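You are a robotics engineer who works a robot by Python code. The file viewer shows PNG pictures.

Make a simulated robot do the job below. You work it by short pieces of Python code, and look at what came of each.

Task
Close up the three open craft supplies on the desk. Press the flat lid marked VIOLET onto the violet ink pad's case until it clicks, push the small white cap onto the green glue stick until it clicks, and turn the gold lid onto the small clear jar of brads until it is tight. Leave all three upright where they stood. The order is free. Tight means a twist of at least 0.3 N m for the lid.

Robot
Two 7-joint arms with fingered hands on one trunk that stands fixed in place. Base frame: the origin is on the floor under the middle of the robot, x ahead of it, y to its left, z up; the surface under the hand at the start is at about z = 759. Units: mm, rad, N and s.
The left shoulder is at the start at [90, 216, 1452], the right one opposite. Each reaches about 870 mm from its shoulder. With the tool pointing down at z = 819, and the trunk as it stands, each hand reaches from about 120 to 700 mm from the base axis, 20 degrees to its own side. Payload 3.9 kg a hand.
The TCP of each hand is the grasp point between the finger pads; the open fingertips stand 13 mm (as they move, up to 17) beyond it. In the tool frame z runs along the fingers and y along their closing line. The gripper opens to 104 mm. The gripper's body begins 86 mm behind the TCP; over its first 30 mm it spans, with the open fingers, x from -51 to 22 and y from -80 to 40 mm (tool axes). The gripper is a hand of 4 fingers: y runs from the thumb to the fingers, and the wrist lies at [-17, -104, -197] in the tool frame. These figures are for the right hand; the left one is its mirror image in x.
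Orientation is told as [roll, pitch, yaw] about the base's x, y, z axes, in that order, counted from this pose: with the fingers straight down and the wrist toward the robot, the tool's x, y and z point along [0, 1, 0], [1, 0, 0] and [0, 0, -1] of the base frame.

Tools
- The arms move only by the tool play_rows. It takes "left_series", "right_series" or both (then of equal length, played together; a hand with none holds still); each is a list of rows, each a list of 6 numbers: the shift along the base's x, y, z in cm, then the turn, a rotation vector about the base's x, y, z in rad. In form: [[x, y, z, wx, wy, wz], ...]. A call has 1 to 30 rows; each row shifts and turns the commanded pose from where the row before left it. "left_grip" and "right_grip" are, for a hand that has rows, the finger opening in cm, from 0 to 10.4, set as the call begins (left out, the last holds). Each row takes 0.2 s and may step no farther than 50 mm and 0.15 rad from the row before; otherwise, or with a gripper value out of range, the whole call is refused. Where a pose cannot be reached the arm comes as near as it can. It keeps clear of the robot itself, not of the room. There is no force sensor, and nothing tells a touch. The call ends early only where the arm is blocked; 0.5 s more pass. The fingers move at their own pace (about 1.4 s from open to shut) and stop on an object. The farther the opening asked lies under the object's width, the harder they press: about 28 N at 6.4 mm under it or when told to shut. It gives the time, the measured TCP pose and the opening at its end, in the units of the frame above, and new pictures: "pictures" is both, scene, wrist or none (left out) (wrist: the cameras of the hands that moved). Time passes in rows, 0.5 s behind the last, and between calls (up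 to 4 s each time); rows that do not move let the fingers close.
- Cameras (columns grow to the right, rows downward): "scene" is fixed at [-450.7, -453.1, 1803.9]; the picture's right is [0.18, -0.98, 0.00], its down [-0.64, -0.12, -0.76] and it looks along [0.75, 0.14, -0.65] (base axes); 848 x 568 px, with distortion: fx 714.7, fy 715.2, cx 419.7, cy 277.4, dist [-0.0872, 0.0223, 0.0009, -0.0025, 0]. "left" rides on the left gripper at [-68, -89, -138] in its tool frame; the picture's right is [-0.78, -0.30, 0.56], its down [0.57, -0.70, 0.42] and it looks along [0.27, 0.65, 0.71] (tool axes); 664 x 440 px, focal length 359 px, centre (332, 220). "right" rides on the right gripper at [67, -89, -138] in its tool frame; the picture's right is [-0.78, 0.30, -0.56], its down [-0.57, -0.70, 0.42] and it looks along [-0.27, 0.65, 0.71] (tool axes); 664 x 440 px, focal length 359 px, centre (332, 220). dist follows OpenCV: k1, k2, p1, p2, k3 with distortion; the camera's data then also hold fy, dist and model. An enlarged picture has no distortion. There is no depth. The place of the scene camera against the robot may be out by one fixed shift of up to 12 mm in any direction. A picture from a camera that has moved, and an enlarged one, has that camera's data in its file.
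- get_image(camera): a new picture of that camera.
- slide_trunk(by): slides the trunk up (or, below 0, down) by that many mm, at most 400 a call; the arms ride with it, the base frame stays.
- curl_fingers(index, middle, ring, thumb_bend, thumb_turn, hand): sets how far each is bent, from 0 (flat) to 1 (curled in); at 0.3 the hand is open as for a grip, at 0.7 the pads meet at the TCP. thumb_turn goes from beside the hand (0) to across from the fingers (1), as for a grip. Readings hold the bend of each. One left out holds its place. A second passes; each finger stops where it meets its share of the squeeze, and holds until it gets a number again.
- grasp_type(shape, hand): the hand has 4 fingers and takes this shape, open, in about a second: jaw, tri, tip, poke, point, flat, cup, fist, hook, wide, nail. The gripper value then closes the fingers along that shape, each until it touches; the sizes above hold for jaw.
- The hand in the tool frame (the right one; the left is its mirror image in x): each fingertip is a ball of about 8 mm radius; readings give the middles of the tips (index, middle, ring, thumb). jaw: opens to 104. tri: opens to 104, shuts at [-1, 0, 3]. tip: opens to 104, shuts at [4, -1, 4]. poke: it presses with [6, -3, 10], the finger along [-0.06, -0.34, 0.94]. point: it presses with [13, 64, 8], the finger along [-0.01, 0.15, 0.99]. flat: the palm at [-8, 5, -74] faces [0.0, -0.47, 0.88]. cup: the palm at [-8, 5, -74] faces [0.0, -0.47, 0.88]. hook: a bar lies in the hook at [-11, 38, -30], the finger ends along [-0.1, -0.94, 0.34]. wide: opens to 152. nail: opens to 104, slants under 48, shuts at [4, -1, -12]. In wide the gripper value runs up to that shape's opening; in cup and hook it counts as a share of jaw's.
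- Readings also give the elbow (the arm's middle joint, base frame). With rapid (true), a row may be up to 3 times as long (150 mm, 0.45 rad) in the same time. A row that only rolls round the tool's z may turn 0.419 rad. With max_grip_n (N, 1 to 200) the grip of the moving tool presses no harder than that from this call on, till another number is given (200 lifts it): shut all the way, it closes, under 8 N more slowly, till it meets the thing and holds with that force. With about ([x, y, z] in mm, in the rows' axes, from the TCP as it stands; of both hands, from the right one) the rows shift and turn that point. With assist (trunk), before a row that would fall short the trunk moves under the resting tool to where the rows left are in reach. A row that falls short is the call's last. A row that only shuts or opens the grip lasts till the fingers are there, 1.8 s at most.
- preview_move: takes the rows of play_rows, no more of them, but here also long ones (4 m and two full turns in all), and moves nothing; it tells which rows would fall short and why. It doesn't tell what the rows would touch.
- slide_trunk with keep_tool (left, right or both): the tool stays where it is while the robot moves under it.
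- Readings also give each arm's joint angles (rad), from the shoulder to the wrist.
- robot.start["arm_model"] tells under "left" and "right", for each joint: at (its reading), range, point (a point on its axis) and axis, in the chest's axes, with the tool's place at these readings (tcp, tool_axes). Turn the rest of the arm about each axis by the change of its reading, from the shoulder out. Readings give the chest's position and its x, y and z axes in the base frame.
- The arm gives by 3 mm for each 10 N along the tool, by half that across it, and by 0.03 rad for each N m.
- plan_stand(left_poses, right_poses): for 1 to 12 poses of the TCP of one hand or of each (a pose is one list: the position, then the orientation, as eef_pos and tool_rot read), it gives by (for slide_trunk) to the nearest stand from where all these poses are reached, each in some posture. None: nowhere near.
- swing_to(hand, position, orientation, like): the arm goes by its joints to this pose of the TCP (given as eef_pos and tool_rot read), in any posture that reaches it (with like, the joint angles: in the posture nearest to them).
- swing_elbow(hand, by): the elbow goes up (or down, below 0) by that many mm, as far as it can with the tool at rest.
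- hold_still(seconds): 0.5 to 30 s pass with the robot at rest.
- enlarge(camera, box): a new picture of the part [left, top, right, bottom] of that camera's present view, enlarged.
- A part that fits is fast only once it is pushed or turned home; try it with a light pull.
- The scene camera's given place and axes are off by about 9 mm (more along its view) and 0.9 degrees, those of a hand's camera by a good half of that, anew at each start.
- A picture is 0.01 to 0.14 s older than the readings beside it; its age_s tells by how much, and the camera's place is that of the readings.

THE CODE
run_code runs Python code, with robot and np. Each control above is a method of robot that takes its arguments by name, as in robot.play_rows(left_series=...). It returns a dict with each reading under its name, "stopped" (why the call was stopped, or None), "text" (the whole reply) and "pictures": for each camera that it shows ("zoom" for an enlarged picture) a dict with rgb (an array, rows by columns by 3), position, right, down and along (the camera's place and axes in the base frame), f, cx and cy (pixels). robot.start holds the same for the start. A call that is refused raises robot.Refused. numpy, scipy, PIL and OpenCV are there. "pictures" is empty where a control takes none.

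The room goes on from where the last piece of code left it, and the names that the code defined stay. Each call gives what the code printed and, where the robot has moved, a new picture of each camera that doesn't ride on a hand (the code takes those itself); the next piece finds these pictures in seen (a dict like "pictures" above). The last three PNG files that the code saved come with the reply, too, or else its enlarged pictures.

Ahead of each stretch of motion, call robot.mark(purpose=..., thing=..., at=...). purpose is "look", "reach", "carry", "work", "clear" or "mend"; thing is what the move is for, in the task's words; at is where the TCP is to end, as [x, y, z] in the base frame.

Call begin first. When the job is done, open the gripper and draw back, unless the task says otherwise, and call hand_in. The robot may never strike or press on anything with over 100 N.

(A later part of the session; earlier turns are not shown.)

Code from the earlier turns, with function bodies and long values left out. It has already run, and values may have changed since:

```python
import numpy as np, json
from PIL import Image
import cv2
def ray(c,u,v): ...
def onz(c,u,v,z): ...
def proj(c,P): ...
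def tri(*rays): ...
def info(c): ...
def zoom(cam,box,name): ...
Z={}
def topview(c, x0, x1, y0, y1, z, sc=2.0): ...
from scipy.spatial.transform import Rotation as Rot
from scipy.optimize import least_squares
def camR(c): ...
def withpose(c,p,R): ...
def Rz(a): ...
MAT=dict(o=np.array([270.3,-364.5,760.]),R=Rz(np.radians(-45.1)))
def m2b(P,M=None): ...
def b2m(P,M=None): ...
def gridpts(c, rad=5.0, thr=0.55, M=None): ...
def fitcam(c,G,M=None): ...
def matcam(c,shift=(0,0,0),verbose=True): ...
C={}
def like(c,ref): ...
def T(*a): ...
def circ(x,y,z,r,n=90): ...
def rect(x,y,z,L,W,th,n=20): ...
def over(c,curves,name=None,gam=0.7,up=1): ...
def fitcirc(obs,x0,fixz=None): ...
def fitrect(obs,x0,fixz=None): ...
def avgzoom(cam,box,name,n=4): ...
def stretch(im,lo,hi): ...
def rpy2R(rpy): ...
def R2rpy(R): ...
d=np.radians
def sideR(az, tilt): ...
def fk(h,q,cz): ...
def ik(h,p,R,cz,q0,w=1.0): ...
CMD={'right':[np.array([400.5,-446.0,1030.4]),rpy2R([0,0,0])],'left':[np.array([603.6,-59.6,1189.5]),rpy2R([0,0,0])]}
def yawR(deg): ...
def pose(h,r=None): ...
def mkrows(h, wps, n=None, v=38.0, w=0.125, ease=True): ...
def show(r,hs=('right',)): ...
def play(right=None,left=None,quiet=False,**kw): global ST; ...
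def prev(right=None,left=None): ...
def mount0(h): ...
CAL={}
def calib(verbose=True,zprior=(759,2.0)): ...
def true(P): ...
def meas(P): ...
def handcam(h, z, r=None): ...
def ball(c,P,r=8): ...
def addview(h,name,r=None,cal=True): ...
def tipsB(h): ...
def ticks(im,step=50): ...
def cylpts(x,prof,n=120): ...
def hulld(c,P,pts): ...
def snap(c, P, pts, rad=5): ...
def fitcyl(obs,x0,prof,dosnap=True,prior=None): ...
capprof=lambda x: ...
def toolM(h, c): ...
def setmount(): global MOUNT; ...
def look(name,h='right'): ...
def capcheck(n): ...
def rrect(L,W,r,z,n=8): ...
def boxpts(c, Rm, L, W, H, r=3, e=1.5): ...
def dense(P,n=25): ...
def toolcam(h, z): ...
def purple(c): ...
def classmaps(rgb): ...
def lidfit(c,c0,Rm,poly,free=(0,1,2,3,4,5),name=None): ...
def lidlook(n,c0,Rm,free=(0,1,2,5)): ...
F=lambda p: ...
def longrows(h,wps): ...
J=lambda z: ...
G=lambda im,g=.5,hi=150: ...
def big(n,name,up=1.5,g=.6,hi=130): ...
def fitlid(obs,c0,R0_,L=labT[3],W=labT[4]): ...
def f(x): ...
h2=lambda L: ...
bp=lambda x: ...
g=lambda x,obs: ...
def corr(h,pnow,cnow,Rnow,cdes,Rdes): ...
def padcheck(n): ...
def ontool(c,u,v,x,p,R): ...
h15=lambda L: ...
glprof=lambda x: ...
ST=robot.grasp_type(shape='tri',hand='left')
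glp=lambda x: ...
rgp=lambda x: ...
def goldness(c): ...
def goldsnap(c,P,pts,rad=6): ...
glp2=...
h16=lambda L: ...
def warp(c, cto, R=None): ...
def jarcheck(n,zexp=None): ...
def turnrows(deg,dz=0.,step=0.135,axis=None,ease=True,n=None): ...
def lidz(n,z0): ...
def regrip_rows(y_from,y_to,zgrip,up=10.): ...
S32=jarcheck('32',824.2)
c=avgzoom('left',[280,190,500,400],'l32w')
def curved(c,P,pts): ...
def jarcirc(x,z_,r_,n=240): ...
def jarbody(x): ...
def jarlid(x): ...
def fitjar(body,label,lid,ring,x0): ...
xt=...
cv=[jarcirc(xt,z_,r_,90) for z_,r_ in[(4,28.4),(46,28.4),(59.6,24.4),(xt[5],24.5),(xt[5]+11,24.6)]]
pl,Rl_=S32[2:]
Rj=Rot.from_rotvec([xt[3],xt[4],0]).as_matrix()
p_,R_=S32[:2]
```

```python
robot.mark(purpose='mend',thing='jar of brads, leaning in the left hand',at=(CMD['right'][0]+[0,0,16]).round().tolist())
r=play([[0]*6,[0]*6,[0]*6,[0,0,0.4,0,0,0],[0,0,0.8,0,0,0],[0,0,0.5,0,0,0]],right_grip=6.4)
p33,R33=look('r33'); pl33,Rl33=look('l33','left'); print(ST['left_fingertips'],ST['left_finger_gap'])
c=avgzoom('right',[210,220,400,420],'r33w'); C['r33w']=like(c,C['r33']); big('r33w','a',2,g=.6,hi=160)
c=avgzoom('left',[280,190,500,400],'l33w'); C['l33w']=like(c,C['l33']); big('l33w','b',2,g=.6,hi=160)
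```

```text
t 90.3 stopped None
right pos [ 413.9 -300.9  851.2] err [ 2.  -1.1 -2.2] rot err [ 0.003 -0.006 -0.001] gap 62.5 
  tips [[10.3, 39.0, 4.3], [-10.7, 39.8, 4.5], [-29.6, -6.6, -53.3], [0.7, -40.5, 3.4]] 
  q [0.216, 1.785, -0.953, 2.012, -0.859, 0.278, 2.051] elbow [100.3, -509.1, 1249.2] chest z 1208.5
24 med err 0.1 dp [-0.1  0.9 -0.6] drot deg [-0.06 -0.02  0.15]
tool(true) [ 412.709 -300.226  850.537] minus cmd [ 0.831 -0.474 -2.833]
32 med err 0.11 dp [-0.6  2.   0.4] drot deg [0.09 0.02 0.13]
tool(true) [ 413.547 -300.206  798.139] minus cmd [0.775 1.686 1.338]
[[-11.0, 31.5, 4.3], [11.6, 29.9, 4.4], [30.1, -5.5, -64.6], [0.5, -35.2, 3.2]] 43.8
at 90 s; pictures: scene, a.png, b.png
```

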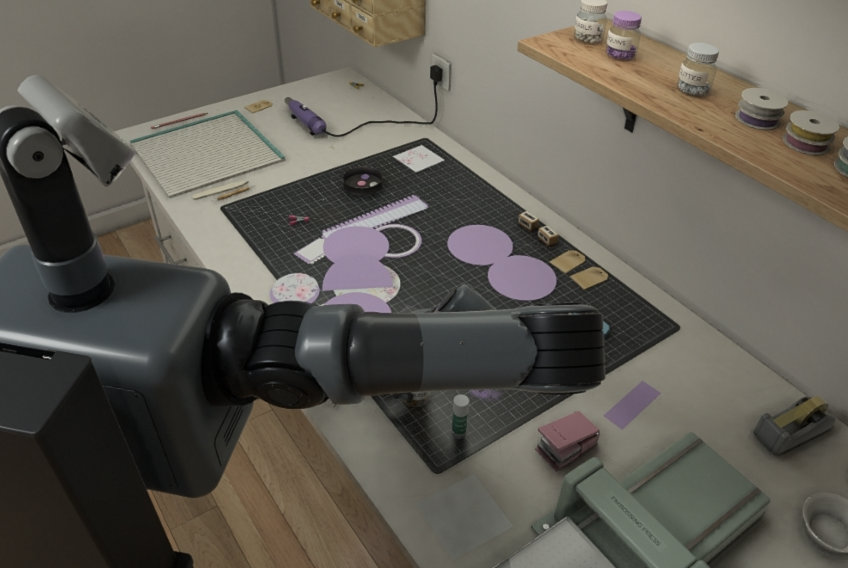

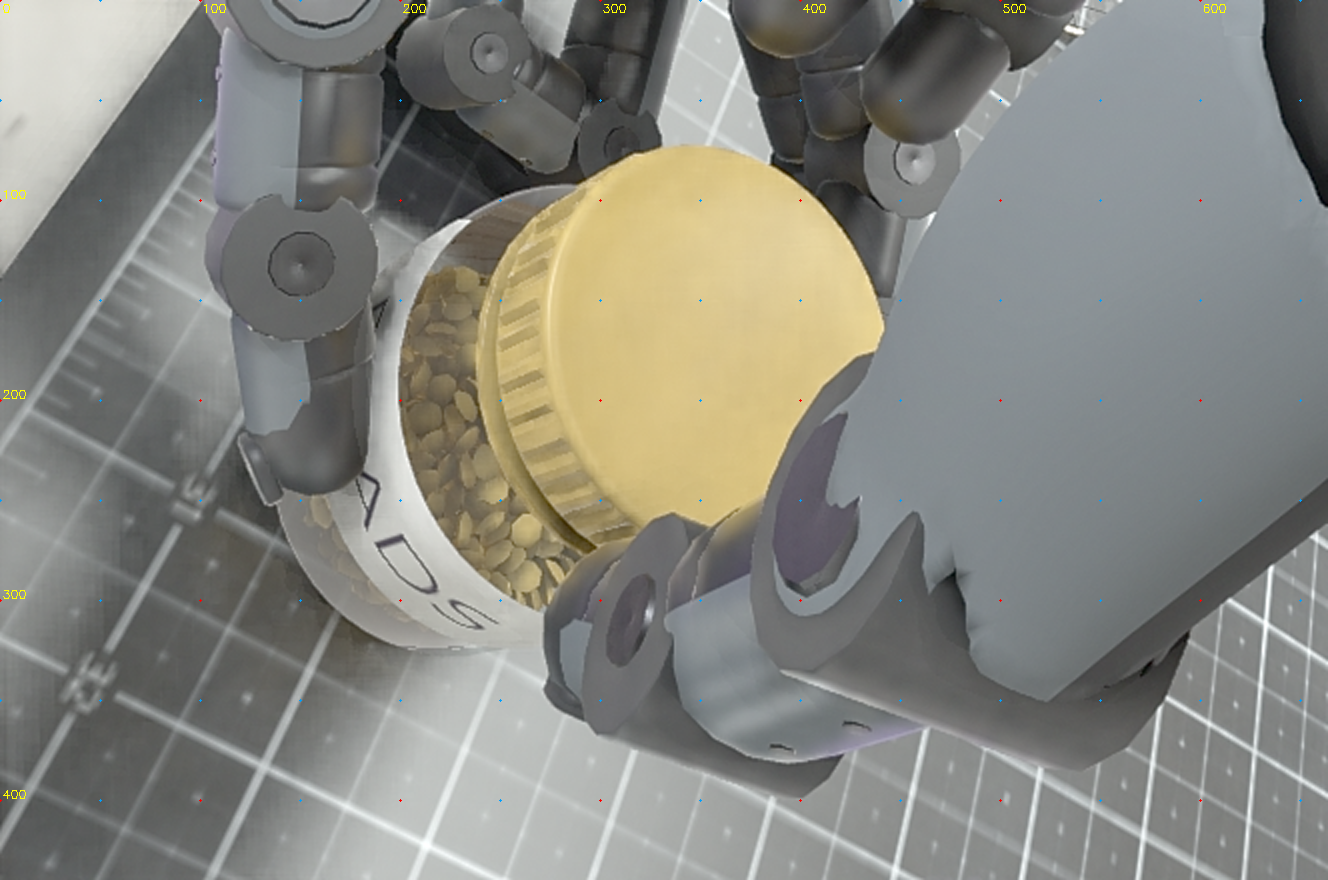

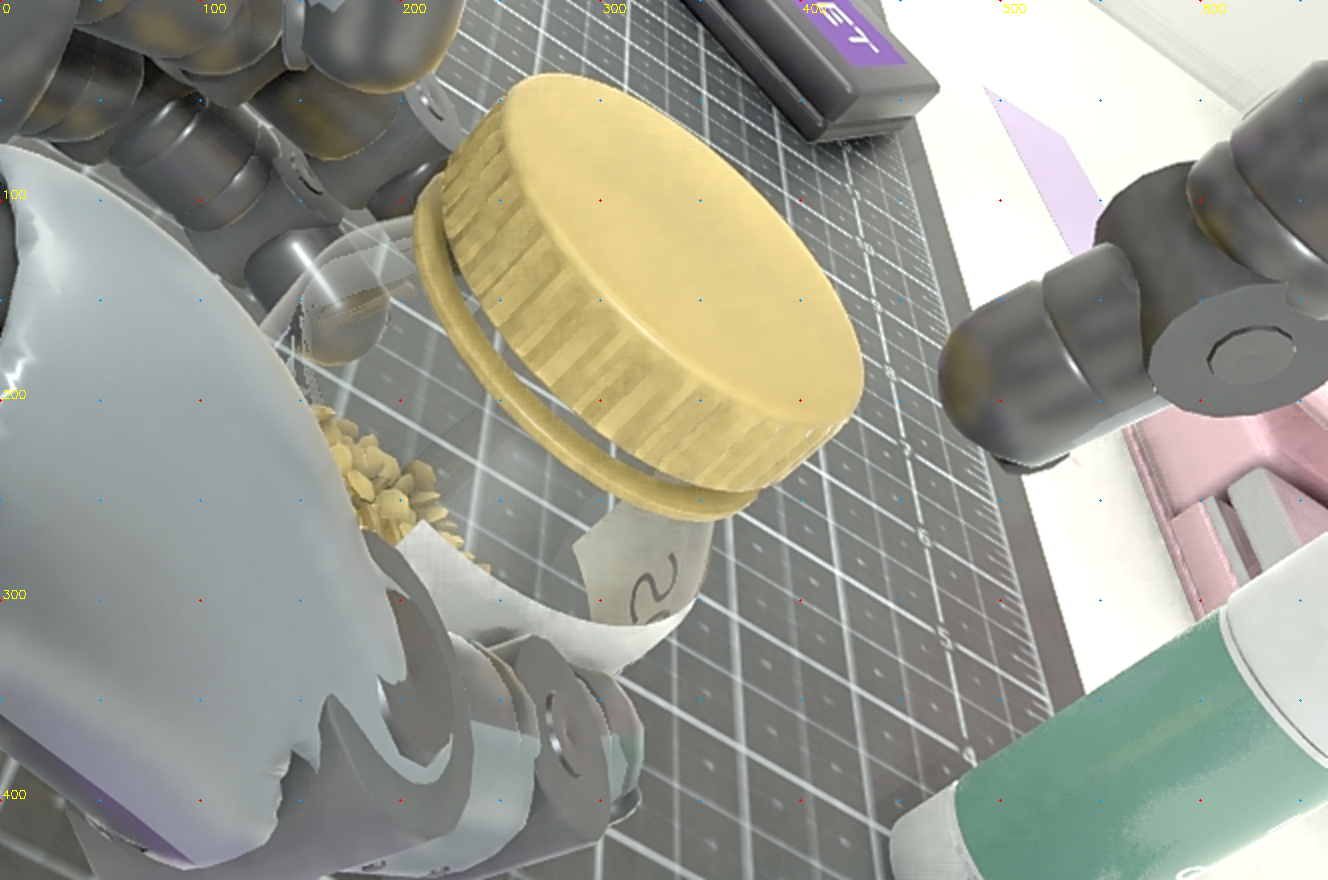

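```python
xt=fitjar({'r33w':h2([(282,520),(320,590),(400,645),(470,650),(400,258),(520,188)]),'l33w':h2([(275,315),(310,265),(690,605)])},
 {'r33w':h2([(468,219),(415,280),(400,390),(425,500),(480,575),(530,607)]),'l33w':h2([(423,520),(490,576),(560,614),(640,626)])},
 {'r33w':h2([(690,144),(630,157),(780,172),(850,240),(880,315),(560,205),(497,350),(510,440),(550,508)]),'l33w':h2([(555,73),(620,90),(700,138),(780,215),(845,310),(863,380),(810,455),(740,492),(660,474),(570,410),(500,335),(445,225),(480,125)])},
 {'r33w':h2([(477,350),(490,280),(490,445),(530,515),(580,553)]),'l33w':h2([(413,235),(430,300),(490,395),(570,465),(650,510),(710,521),(425,188)])},[418,-300,761,0.05,0.05,64])
cv=[jarcirc(xt,z_,r_,90) for z_,r_ in[(4,28.4),(46,28.4),(59.6,24.4),(xt[5],24.5),(xt[5]+11,24.6)]]
over(C['r33w'],cv,'a',up=1.6,gam=.6);over(C['l33w'],cv,'b',up=1.6,gam=.6)
print('lowest point',jarbody(xt)[jarbody(xt)[:,2].argmin()],'lid centre',jarcirc(xt,xt[5]+6,0.01).mean(0))
Rj=Rot.from_rotvec([xt[3],xt[4],0]).as_matrix()
for t in np.array(ST['left_fingertips'])@Rl33.T+pl33: v=Rj.T@(t-xt[:3]); print('left tip in jar frame r %.1f az %.0f z %.1f'%(np.hypot(*v[:2]),np.degrees(np.arctan2(v[1],v[0])),v[2]))
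def unwrap(c,x,z0,z1,r,a0=60,a1=215,sc=8):
    A,Zz=np.meshgrid(np.radians(np.arange(a0,a1,1/sc/0.43)),np.arange(z1,z0,-1/sc)); P=np.stack([r*np.cos(A),r*np.sin(A),Zz],-1)@Rot.from_rotvec([x[3],x[4],0]).as_matrix().T+x[:3]
    uv=proj(c,P).astype(np.float32); return cv2.remap(c['rgb'].astype(np.float32),uv[...,0],uv[...,1],cv2.INTER_CUBIC)
xu=np.array([415.1,-299.4,760,0,0])
ims=[unwrap(C[n],x,56,82,24.6,70,200,sc=12) for n,x in(('l29y',xu),('l30y',xu),('l31y',xu+[.3,.9,0,0,0]),('l33w',xt))]
Image.fromarray(np.hstack([np.vstack([G(i,.8,150) for i in ims[:2]]),np.vstack([G(i,.8,150) for i in ims[2:]])])).save('c.png')
```

```text
[ 415.391 -297.906  761.498    0.053    0.012   64.411] tilt deg [3.049 0.714] 
 [-0.1  0.1  0.3  0.1  0.3  0.4 -0.3  0.4  0.3 -0.   0.4 -0.9 -0.7 -0.4 -0.3 -0.2 -0.2 -0.  -0.  -0.1 -0.2 -0.1  0.3  0.  -0.8 -0.6 -0.   0.1 -0.2 -0.   0.2
  0.  -0.  -0.1  0.4  0.1  0.4  0.  -0.  -0.2 -0.3 -0.3 -0.   0.1  0.3 -0.1  0.   0.1  0.4  0.1  0.2  0.4  0.1]
lowest point [ 420.955 -321.728  760.16 ] lid centre [ 416.268 -301.651  831.804]
left tip in jar frame r 33.3 az -24 z 45.3
left tip in jar frame r 31.9 az -12 z 23.6
left tip in jar frame r 73.0 az 78 z 25.2
left tip in jar frame r 33.5 az 166 z 32.7
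at 90 s; pictures: a.png, b.png, c.png
```

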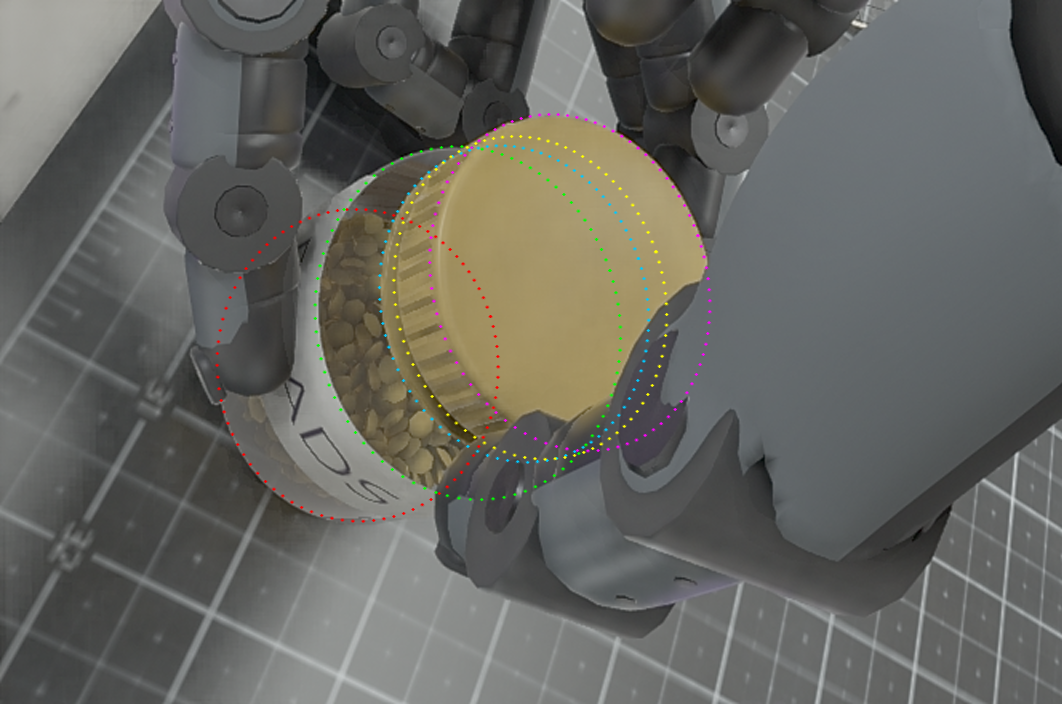

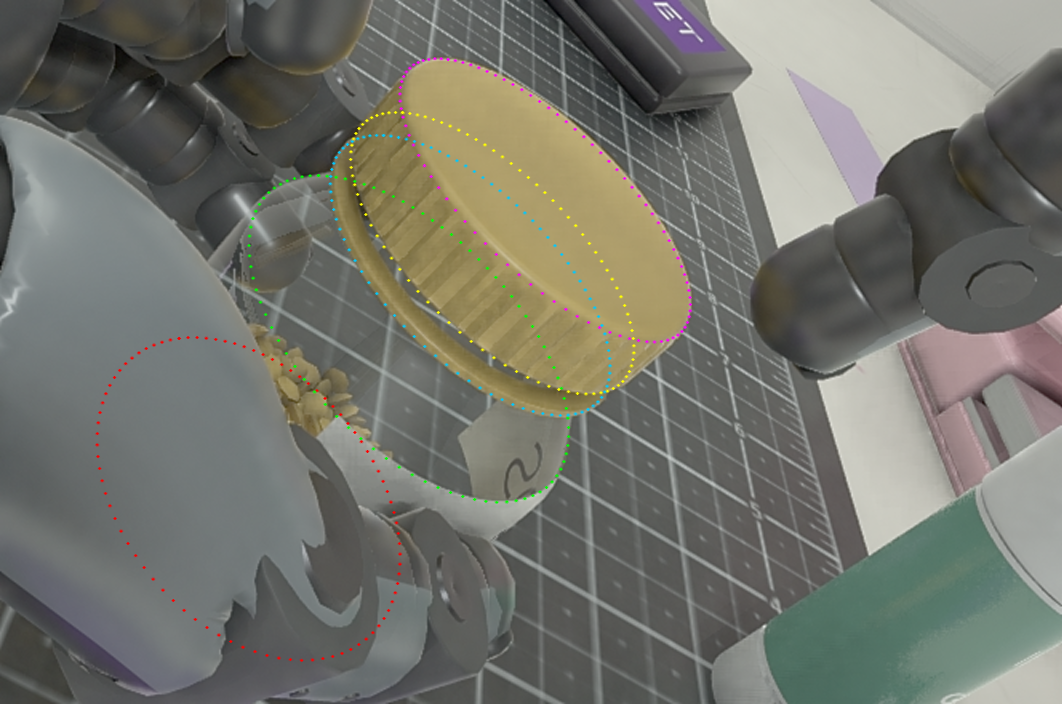

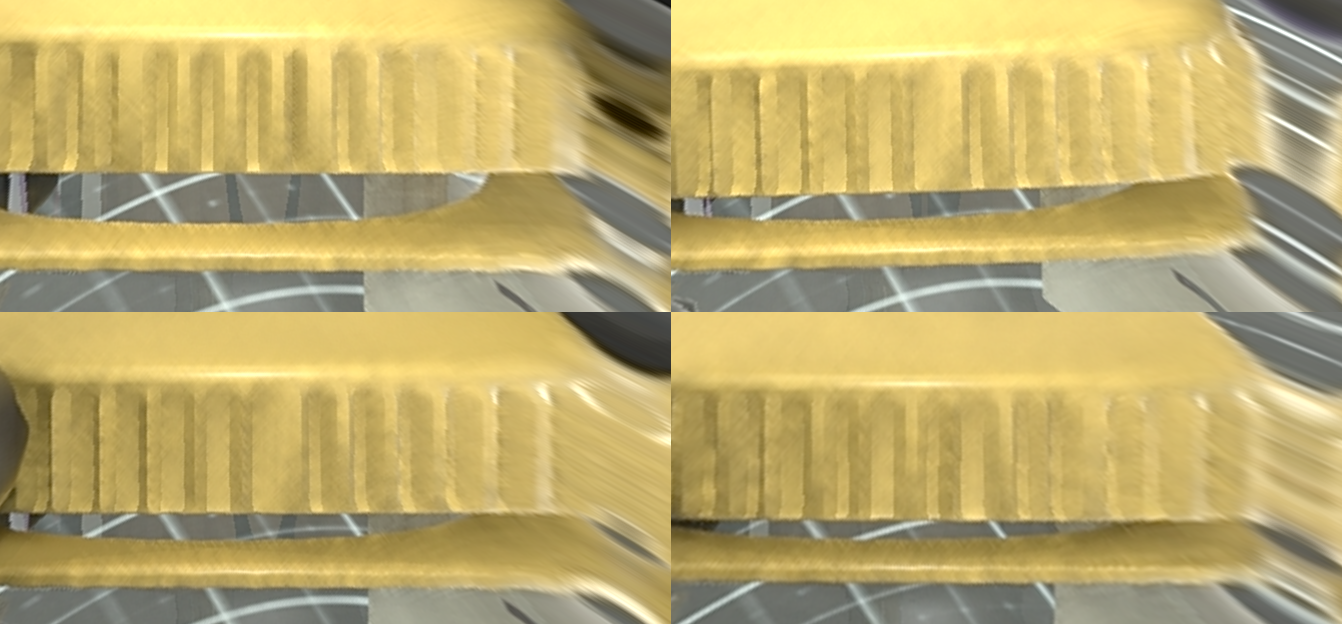

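```python
robot.mark(purpose='mend',thing='jar of brads, to stand it flat',at=CMD['left'][0].round().tolist())
rr=[[0,0,0,0,0,d(a)] for a in (3,6,7,6,4)]
r=play(rr,[[0]*6]*5,left_grip=6.6)
p34,R34=look('r34'); pl34,Rl34=look('l34','left')
c=avgzoom('right',[210,220,400,420],'r34w'); C['r34w']=like(c,C['r34']); big('r34w','a',2,g=.6,hi=160)
c=avgzoom('left',[280,190,500,400],'l34w'); C['l34w']=like(c,C['l34']); big('l34w','b',2,g=.6,hi=160)
```

```text
t 91.7 stopped None
right pos [ 411.7 -299.9  849.8] err [-0.2 -0.1 -3.6] rot err [0.004 0.001 0.   ] gap 62.3 
  tips [[10.3, 39.0, 4.3], [-10.7, 39.8, 4.5], [-29.6, -6.6, -53.3], [0.7, -40.5, 3.4]] 
  q [0.246, 1.658, -0.885, 1.848, -0.806, 0.672, 1.625] elbow [111.9, -509.0, 1217.2] chest z 1208.5
left pos [ 413.3 -300.6  796.2] err [ 0.5  1.3 -0.6] rot err [-0.001 -0.001 -0.003] gap 65.7 
  tips [[-10.8, 41.2, 4.0], [11.1, 41.1, 4.0], [29.7, -6.7, -55.0], [0.2, -42.9, 3.2]] 
  q [0.703, 0.134, -1.278, 1.112, -2.599, -0.056, -1.587] elbow [269.1, 210.9, 993.2] chest z 1208.5
23 med err 0.06 dp [0.1 0.4 0.3] drot deg [ 0.05  0.14 -0.02]
tool(true) [ 411.942 -299.977  850.68 ] minus cmd [ 0.065 -0.225 -2.69 ]
34 med err 0.12 dp [-0.4  0.4 -0.4] drot deg [0.06 0.04 0.06]
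tool(true) [ 413.369 -299.9    796.13 ] minus cmd [ 0.597  1.992 -0.671]
at 92 s; pictures: scene, a.png, b.png
```

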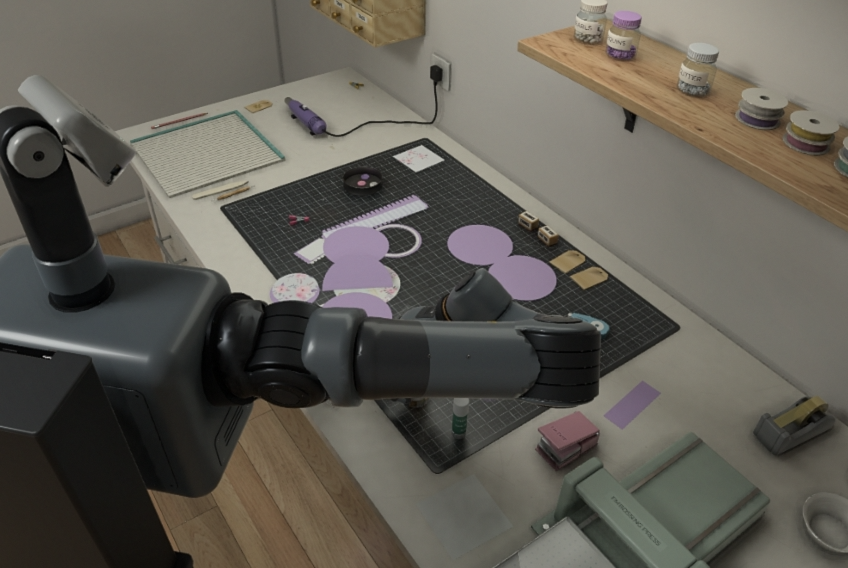

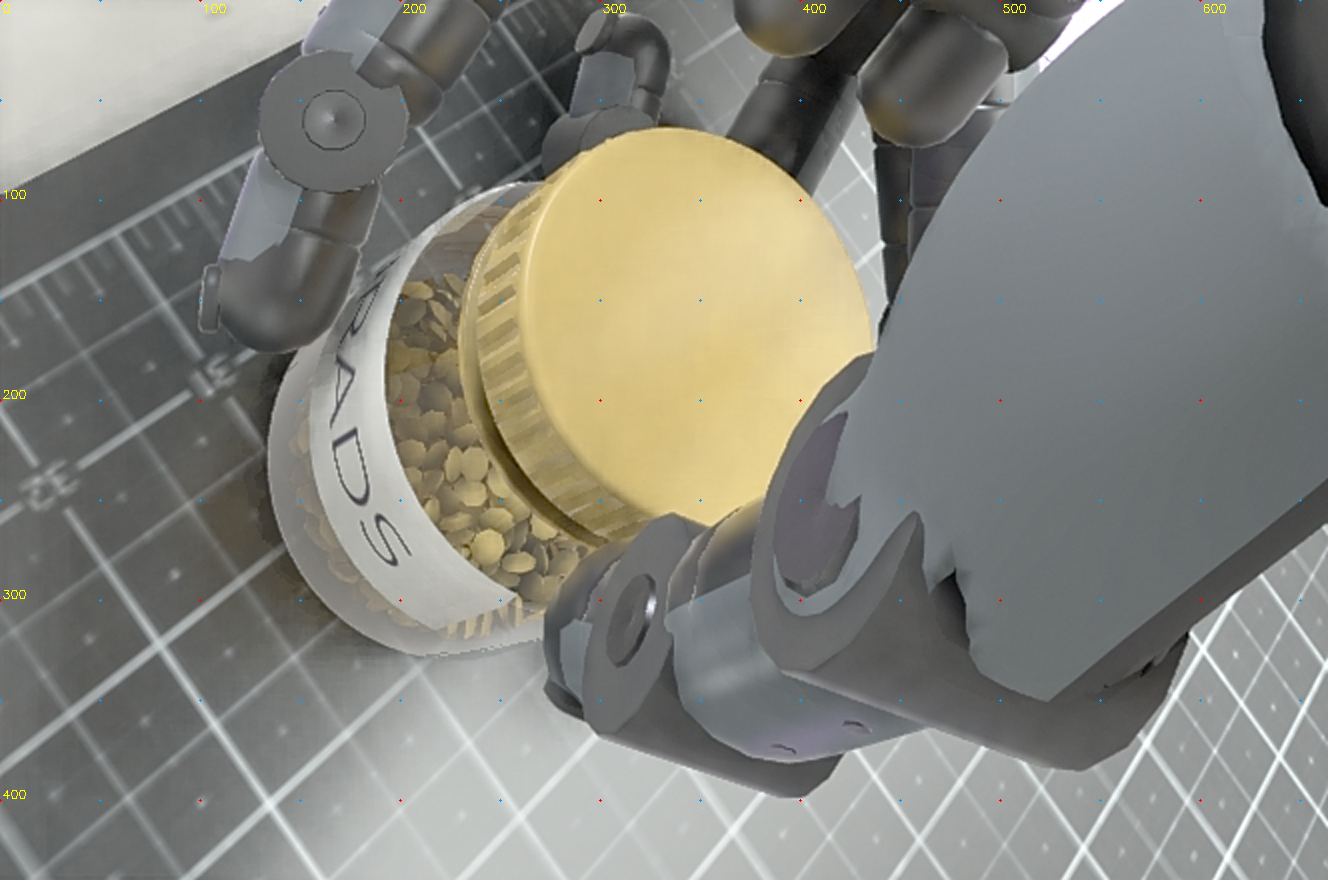

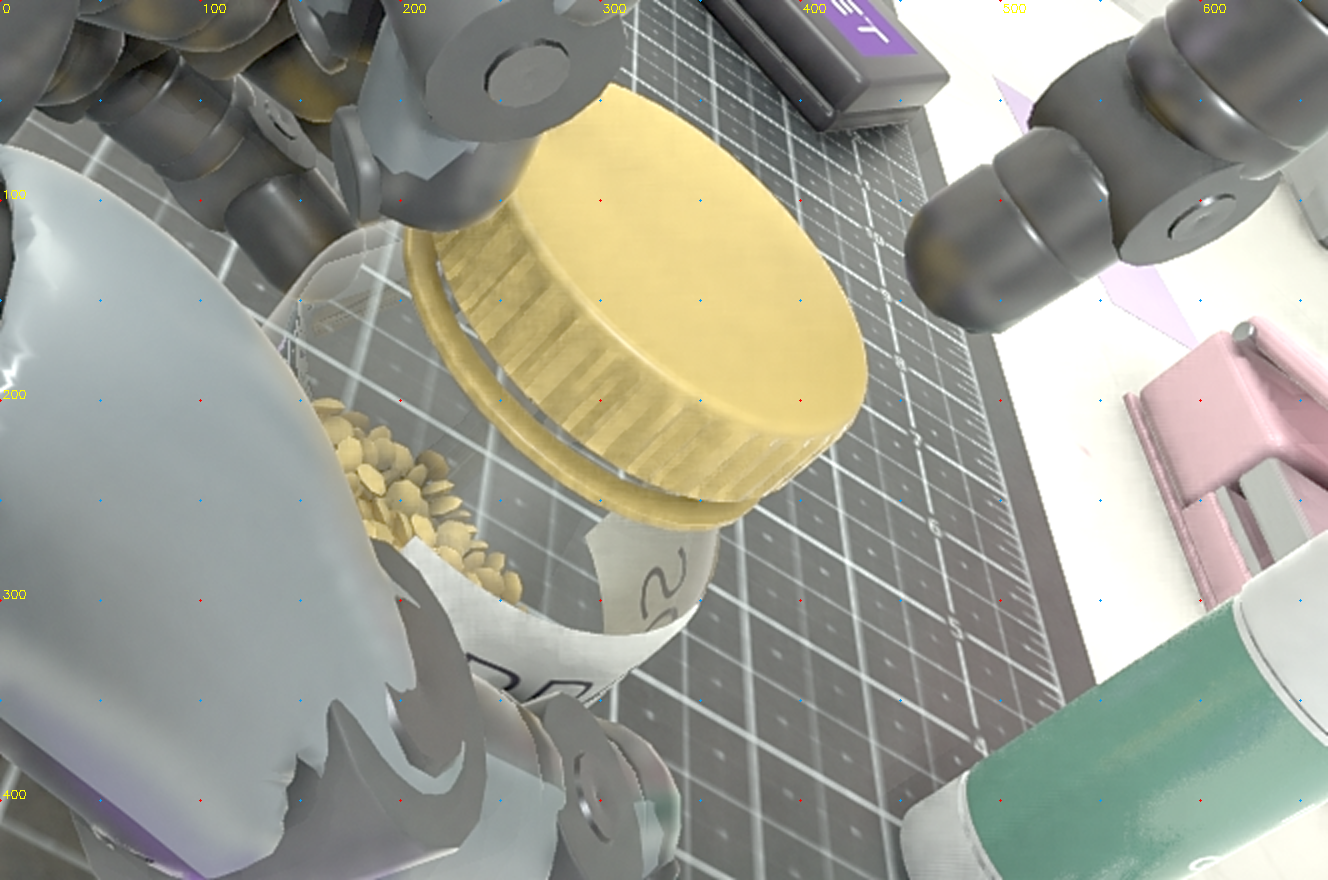

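```python
xt=fitjar({'r34w':h2([(268,455),(295,565),(360,635),(440,656),(520,642),(420,240),(510,183)]),'l34w':h2([(275,315),(310,265),(698,605)])},
 {'r34w':h2([(420,250),(387,330),(390,430),(430,520),(480,572),(515,592)]),'l34w':h2([(413,538),(470,582),(540,618),(620,635)])},
 {'r34w':h2([(670,126),(610,137),(760,155),(835,230),(868,320),(530,197),(476,330),(490,410),(540,490)]),'l34w':h2([(620,86),(700,132),(780,205),(845,297),(867,380),(810,463),(735,501),(660,487),(570,436),(500,362),(450,280)])},
 {'r34w':h2([(458,340),(470,270),(475,430),(520,497),(580,543)]),'l34w':h2([(403,250),(420,315),(480,405),(560,473),(640,515),(710,529)])},[416,-299,760,0.,0.,64])
print('lowest point',jarbody(xt)[jarbody(xt)[:,2].argmin()],'lid centre',jarcirc(xt,xt[5]+6,0.01).mean(0))
JAR=jarcirc(xt,55,0.01).mean(0)[:2]
print('jar in left tool',Rl34.T@(np.r_[JAR,pl34[2]]-pl34),'in right tool',R34.T@(np.r_[JAR,760+xt[5]]-p34))
```

```text
[ 414.769 -299.193  760.374   -0.004    0.007   64.33 ] tilt deg [-0.244  0.417] 
 [-0.1  0.2  0.7  0.  -0.   0.   0.2  0.1  0.5  0.4 -0.2 -0.3 -0.4 -0.3 -0.1 -0.2  0.3  0.1 -0.   0.1  0.  -0.1 -0.1  0.1 -0.1 -0.5 -0.3 -0.1 -0.1 -0.  -0.1
 -0.2 -0.2  0.   0.7  0.2  0.1  0.2 -0.3 -0.6  0.   0.1  0.2  0.   0.2  0.   0.1 -0.  -0.3 -0.2  0.6]
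lowest point [ 435.463 -286.081  760.167] lid centre [ 415.281 -298.893  830.702]
jar in left tool [-0.673 -2.253  1.844] in right tool [ 0.695 -1.667 24.876]
at 92 s; pictures: none, as the robot has not moved
```

```python
robot.mark(purpose='reach',thing='gold lid, to make sure it is tight',at=(CMD['right'][0]+[0,1,-15]).round().tolist())
e=R34@np.array([0.2,1.4,0])/10
r=play([[e[0]*.5,e[1]*.5,-.3,0,0,0],[e[0]*.5,e[1]*.5,-.5,0,0,0],[0,0,-.45,0,0,0],[0,0,-.25,0,0,0]],[[0]*6]*4,left_grip=0.0)
r=play([[0]*6]*5+[[0,0,-.2,0,0,0],[0,0,-.2,0,0,0]],right_grip=0.0,max_grip_n=200)
HIST=[]
def yawof(R,Rc): return Rot.from_matrix(CAL['M']['R']@MAT['R'].T@R@Rc.T).as_rotvec()
def twist(n):
    p,R=look('r'+n); pl,Rl=look('l'+n,'left')
    c=avgzoom('right',[210,220,400,420],'r%sw'%n); C['r%sw'%n]=like(c,C['r'+n])
    c=avgzoom('left',[280,190,500,400],'l%sw'%n); C['l%sw'%n]=like(c,C['l'+n])
    er,el=yawof(R,CMD['right'][1]),yawof(Rl,CMD['left'][1])
    print('right rot lag',er.round(4),'left rot lag',el.round(4),'\nleft tips',ST['left_fingertips'],ST['left_finger_gap'])
    HIST.append((n,p,R,pl,Rl,er,el))
    cv=[circ(*JAR,760+z_,r_) for z_,r_ in[(46,28.4),(59.6,24.4),(64.3,24.5),(75.3,24.6)]]
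    over(C['r%sw'%n],cv,'a',up=1.6,gam=.6);over(C['l%sw'%n],cv,'b',up=1.6,gam=.6)
    print('jar axis in right tool',R.T@(np.r_[JAR,824.3]-p))
twist('35')
```

```text
t 93.0 stopped None
right pos [ 412.8 -298.9  837. ] err [ 0.6 -0.5 -1.4] rot err [ 0.004  0.001 -0.002] gap 62.3 
  tips [[10.3, 39.0, 4.3], [-10.7, 39.8, 4.5], [-29.6, -6.6, -53.3], [0.7, -40.5, 3.4]] 
  q [0.248, 1.618, -0.902, 1.822, -0.831, 0.66, 1.623] elbow [119.0, -509.4, 1207.4] chest z 1208.5
left pos [ 413.3 -300.6  796.3] err [ 0.5  1.3 -0.5] rot err [-0.001 -0.001 -0.003] gap 46.6 
  tips [[-10.0, 32.2, 4.6], [10.7, 32.6, 3.4], [30.7, -8.3, -59.0], [0.4, -32.8, 3.8]] 
  q [0.703, 0.134, -1.278, 1.112, -2.599, -0.056, -1.587] elbow [269.1, 210.9, 993.2] chest z 1208.5
t 95.7 stopped None
right pos [ 411.3 -298.   834.6] err [-0.9  0.4  0.2] rot err [ 0.002 -0.002 -0.005] gap 34.8 
  tips [[9.3, 25.1, 3.6], [-10.8, 24.9, 3.8], [-29.9, -4.9, -64.0], [0.1, -30.5, 3.0]] 
  q [0.248, 1.614, -0.904, 1.82, -0.833, 0.656, 1.623] elbow [113.9, -510.2, 1206.2] chest z 1208.7
19 med err 0.05 dp [-0.8  1.1  0.1] drot deg [-0.01 -0.02  0.03]
tool(true) [ 412.136 -298.294  835.265] minus cmd [-0.035  0.075  0.895]
36 med err 0.12 dp [-0.4  0.5 -0.4] drot deg [0.05 0.02 0.06]
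tool(true) [ 413.405 -299.76   796.263] minus cmd [ 0.634  2.132 -0.538]
right rot lag [ 0.003 -0.001 -0.004] left rot lag [ 0.002  0.    -0.001] 
left tips [[-10.0, 32.2, 4.6], [10.7, 32.6, 3.4], [30.2, -4.7, -62.5], [0.6, -32.4, 3.2]] 45.4
jar axis in right tool [ 0.354 -3.267  9.485]
at 96 s; pictures: scene, a.png, b.png
```

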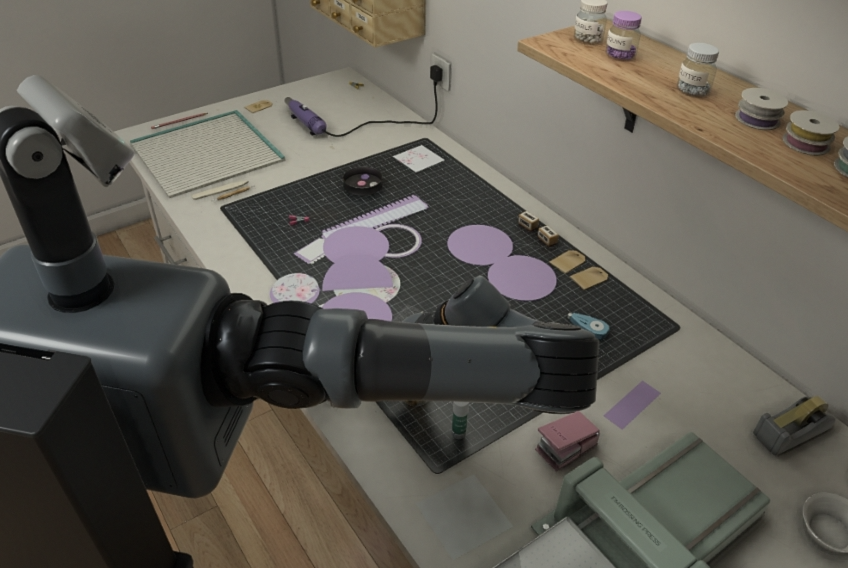

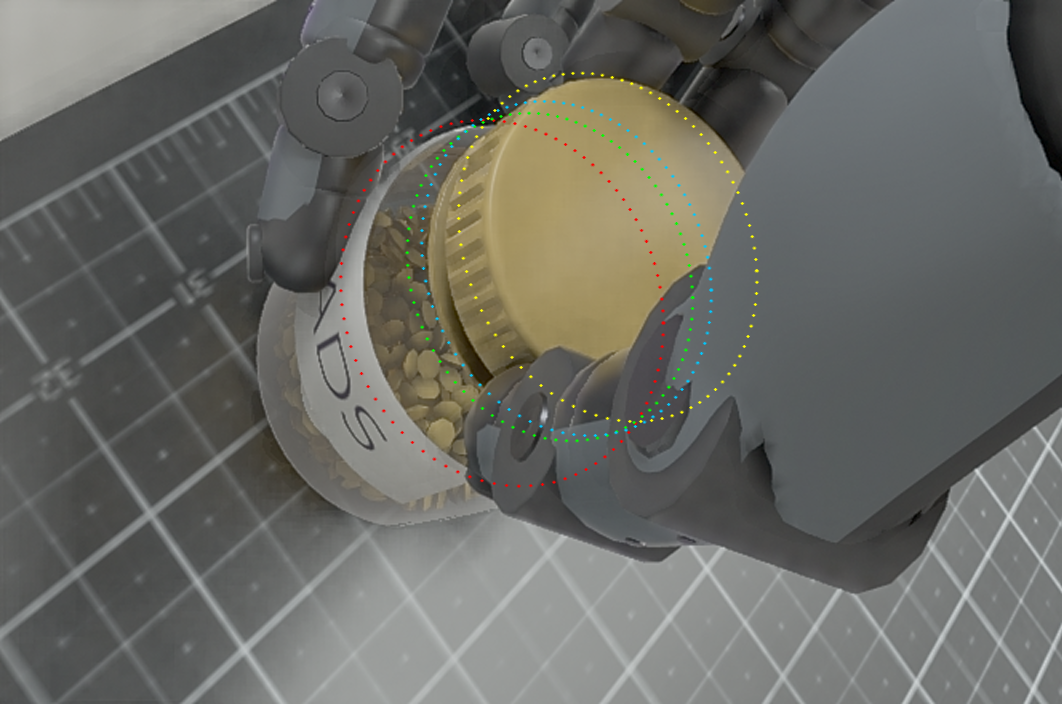

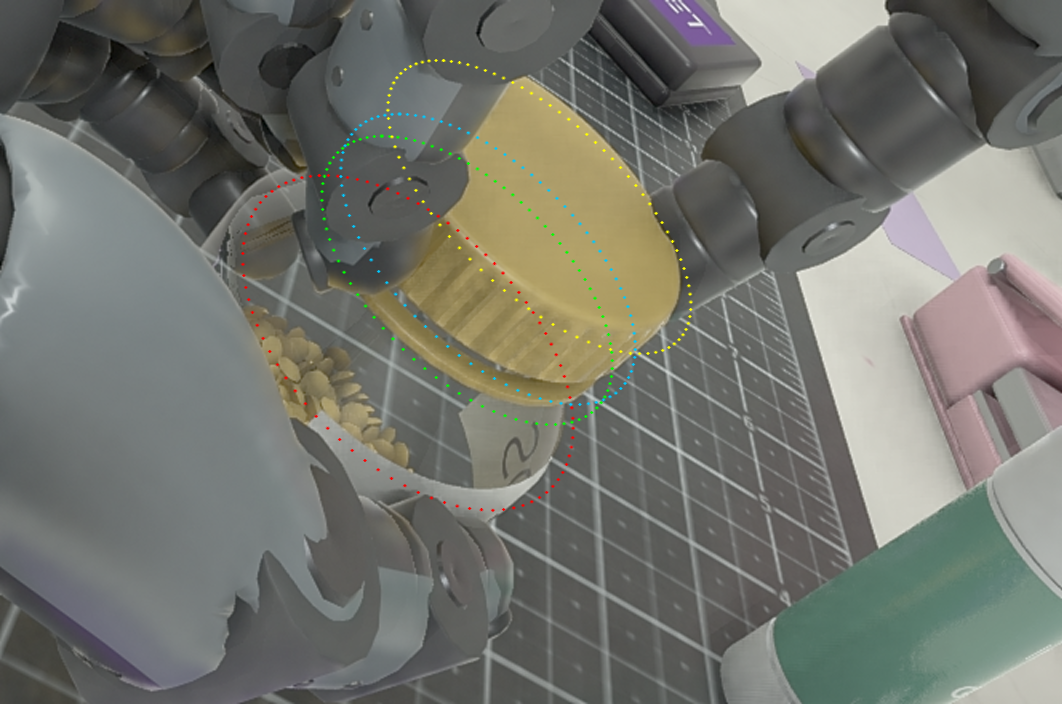

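```python
def autofit(n,x0,verbose=True):
    # track the jar by snapping fixed outline parts in both hand cameras
    pass
xt=fitjar({'r35w':h16([(257,360),(275,440),(330,505),(395,525),(470,515),(400,168),(470,128)]),'l35w':h16([(218,232),(245,193),(552,475)])},
 {'r35w':h16([(385,190),(364,260),(372,350),(410,420),(460,465)]),'l35w':h16([(322,412),(370,448),(430,480),(490,489)])},
 {'r35w':h16([(600,77),(545,87),(670,98),(725,150),(445,240),(455,305),(485,362)]),'l35w':h16([(540,86),(600,138),(650,205),(680,285),(630,358),(560,385),(500,369),(440,327)])},
 {'r35w':h16([(428,255),(440,190),(440,325),(475,378)]),'l35w':h16([(385,318),(430,360),(490,393),(550,404)])},[418,-299,760,0.,0.,64])
JAR=jarcirc(xt,70,0.01).mean(0)[:2]; p35,R35=HIST[-1][1:3]
print(JAR,'in right tool',R35.T@(np.r_[JAR,760+xt[5]]-p35))
```

```text
[ 417.62  -299.772  760.519   -0.015    0.006   63.937] tilt deg [-0.855  0.319] 
 [-0.2  0.2  0.4 -0.4 -0.1 -0.4 -0.2  0.   0.4  2.  -0.2 -0.5 -0.1 -0.1  0.1  0.  -0.2  0.1  0.1 -0.   0.2  0.  -0.2 -0.5 -0.4 -0.4  0.  -0.2 -0.5  0.1  0.8
  0.3  0.2 -0.4  0.  -0.   0.4 -0.2 -0.3  0.   0.1  0.3]
[ 418.009 -298.727] in right tool [-2.23  -2.067  9.85 ]
at 96 s; pictures: none, as the robot has not moved
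```

```python
AXIS=(CMD['right'][0]+CMD['right'][1]@np.array([-2.0,-2.1,10]))[:2]
robot.mark(purpose='work',thing='gold lid, tightening',at=CMD['right'][0].round().tolist())
r=play(turnrows(-8,0,n=3))
twist('36')
def strips(ns,name='c'):
    ims=[]
    for n in ns:
        x=JP.get(n,xt); a=unwrap(C['r%sw'%n],x,56,78,24.6,160,270,sc=10); b=unwrap(C['r%sw'%n],x,24,48,28.4,160,270,sc=10)
        ims.append(np.vstack([G(a,.8,130),G(b,.8,150)]))
    Image.fromarray(np.hstack(ims)).save(name+'.png')
JP={'35':xt}
strips(['35','36'])
```

```text
t 96.7 stopped None
right pos [ 411.6 -296.8  835.7] err [-1.   1.4  1.3] rot err [ 0.006 -0.002  0.009] gap 34.0 
  tips [[9.2, 23.3, 3.6], [-11.2, 25.7, 4.2], [-29.8, -4.9, -64.8], [-2.5, -32.1, 2.7]] 
  q [0.216, 1.651, -0.906, 1.871, -0.817, 0.541, 1.712] elbow [112.8, -509.2, 1213.7] chest z 1208.2
24 med err 0.06 dp [ 0.5 -0.3  0.4] drot deg [ 0.01 -0.02 -0.04]
tool(true) [ 411.671 -297.02   835.032] minus cmd [-0.882  1.213  0.663]
35 med err 0.14 dp [ 0.4  1.  -0. ] drot deg [ 0.02 -0.09  0.23]
tool(true) [ 413.299 -299.415  796.443] minus cmd [ 0.527  2.476 -0.358]
right rot lag [ 0.006 -0.002  0.008] left rot lag [ 0.002  0.002 -0.005] 
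left tips [[-10.0, 32.2, 4.6], [11.7, 33.4, 4.8], [30.2, -4.7, -62.5], [0.9, -32.8, 2.8]] 45.4
jar axis in right tool [-3.481 -2.706  9.242]
at 97 s; pictures: scene, a.png, b.png, c.png
```

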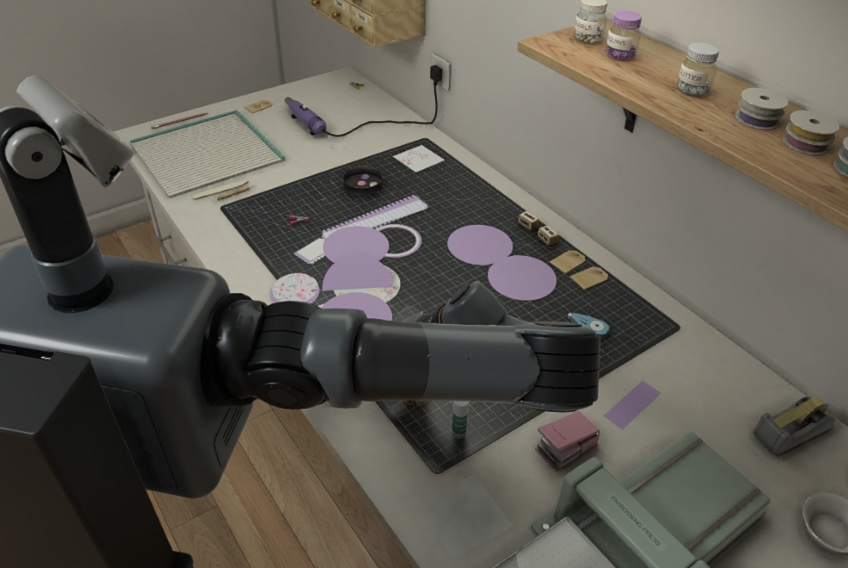

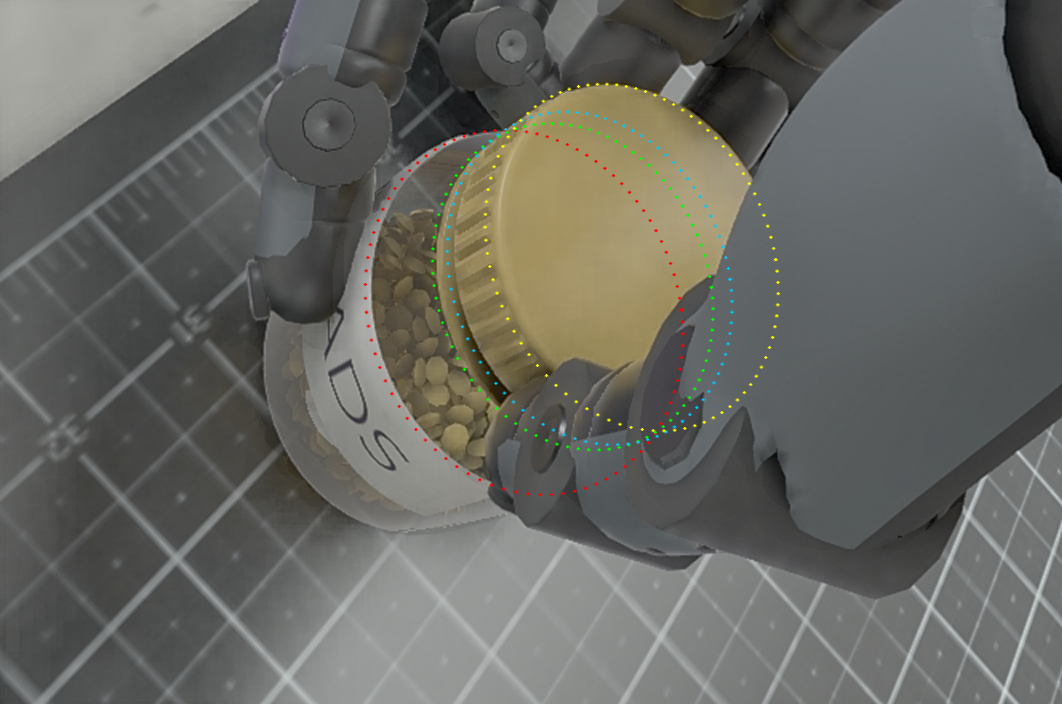

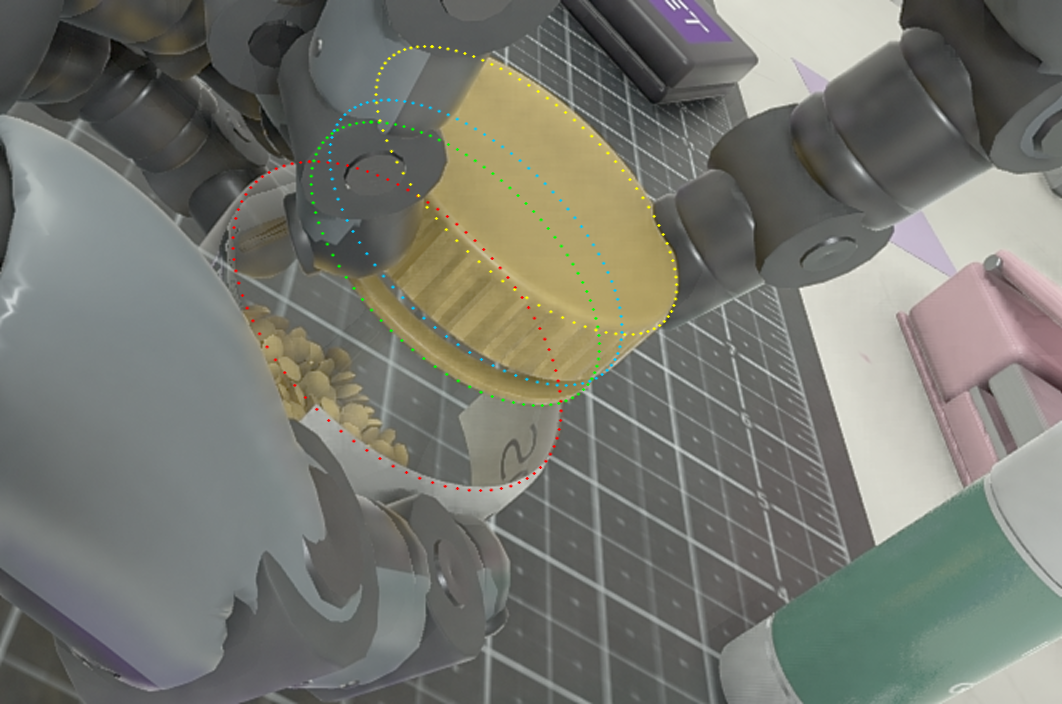

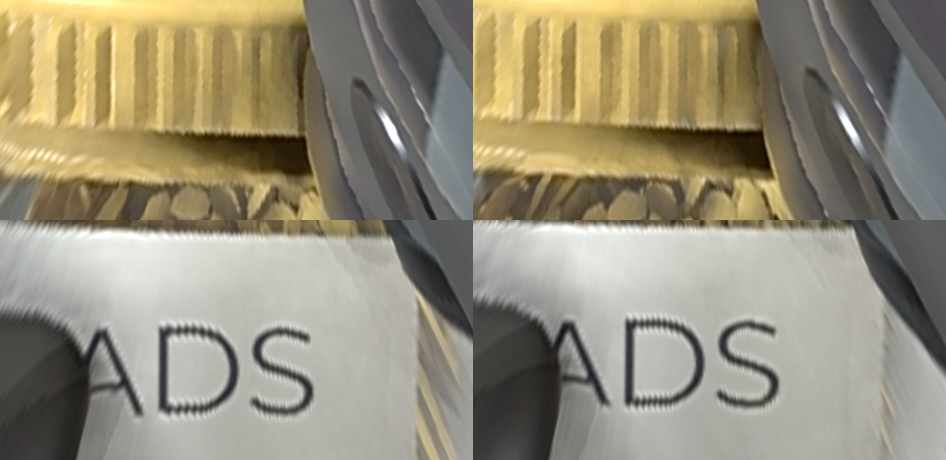

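```python
rr=turnrows(-6,0,n=3); rr[:,:3]+=CMD['right'][1][:,0]*0.1/3
r=play(rr)
twist('37'); strips(['35','36','37'])
```

```text
t 97.8 stopped None
right pos [ 411.6 -296.4  835.6] err [-0.4  1.3  1.2] rot err [ 0.003 -0.002  0.019] gap 33.5 
  tips [[9.2, 23.3, 3.6], [-11.2, 25.7, 4.2], [-29.8, -4.9, -64.8], [-2.5, -32.1, 2.7]] 
  q [0.206, 1.679, -0.918, 1.909, -0.826, 0.452, 1.798] elbow [105.8, -512.7, 1220.5] chest z 1208.3
22 med err 0.07 dp [ 0.6 -0.2  1.7] drot deg [ 0.15  0.11 -0.02]
tool(true) [ 411.602 -296.531  835.111] minus cmd [-0.364  1.166  0.741]
36 med err 0.14 dp [-0.8  0.2  0.6] drot deg [ 0.05 -0.1   0.12]
tool(true) [ 412.699 -299.457  796.784] minus cmd [-0.072  2.435 -0.017]
right rot lag [ 0.003 -0.004  0.018] left rot lag [ 0.003  0.004 -0.015] 
left tips [[-9.1, 33.6, 4.3], [11.6, 33.7, 3.9], [29.5, -5.2, -63.9], [1.3, -32.3, 3.4]] 45.7
jar axis in right tool [-4.018 -2.725  9.333]
at 98 s; pictures: scene, a.png, b.png, c.png
```

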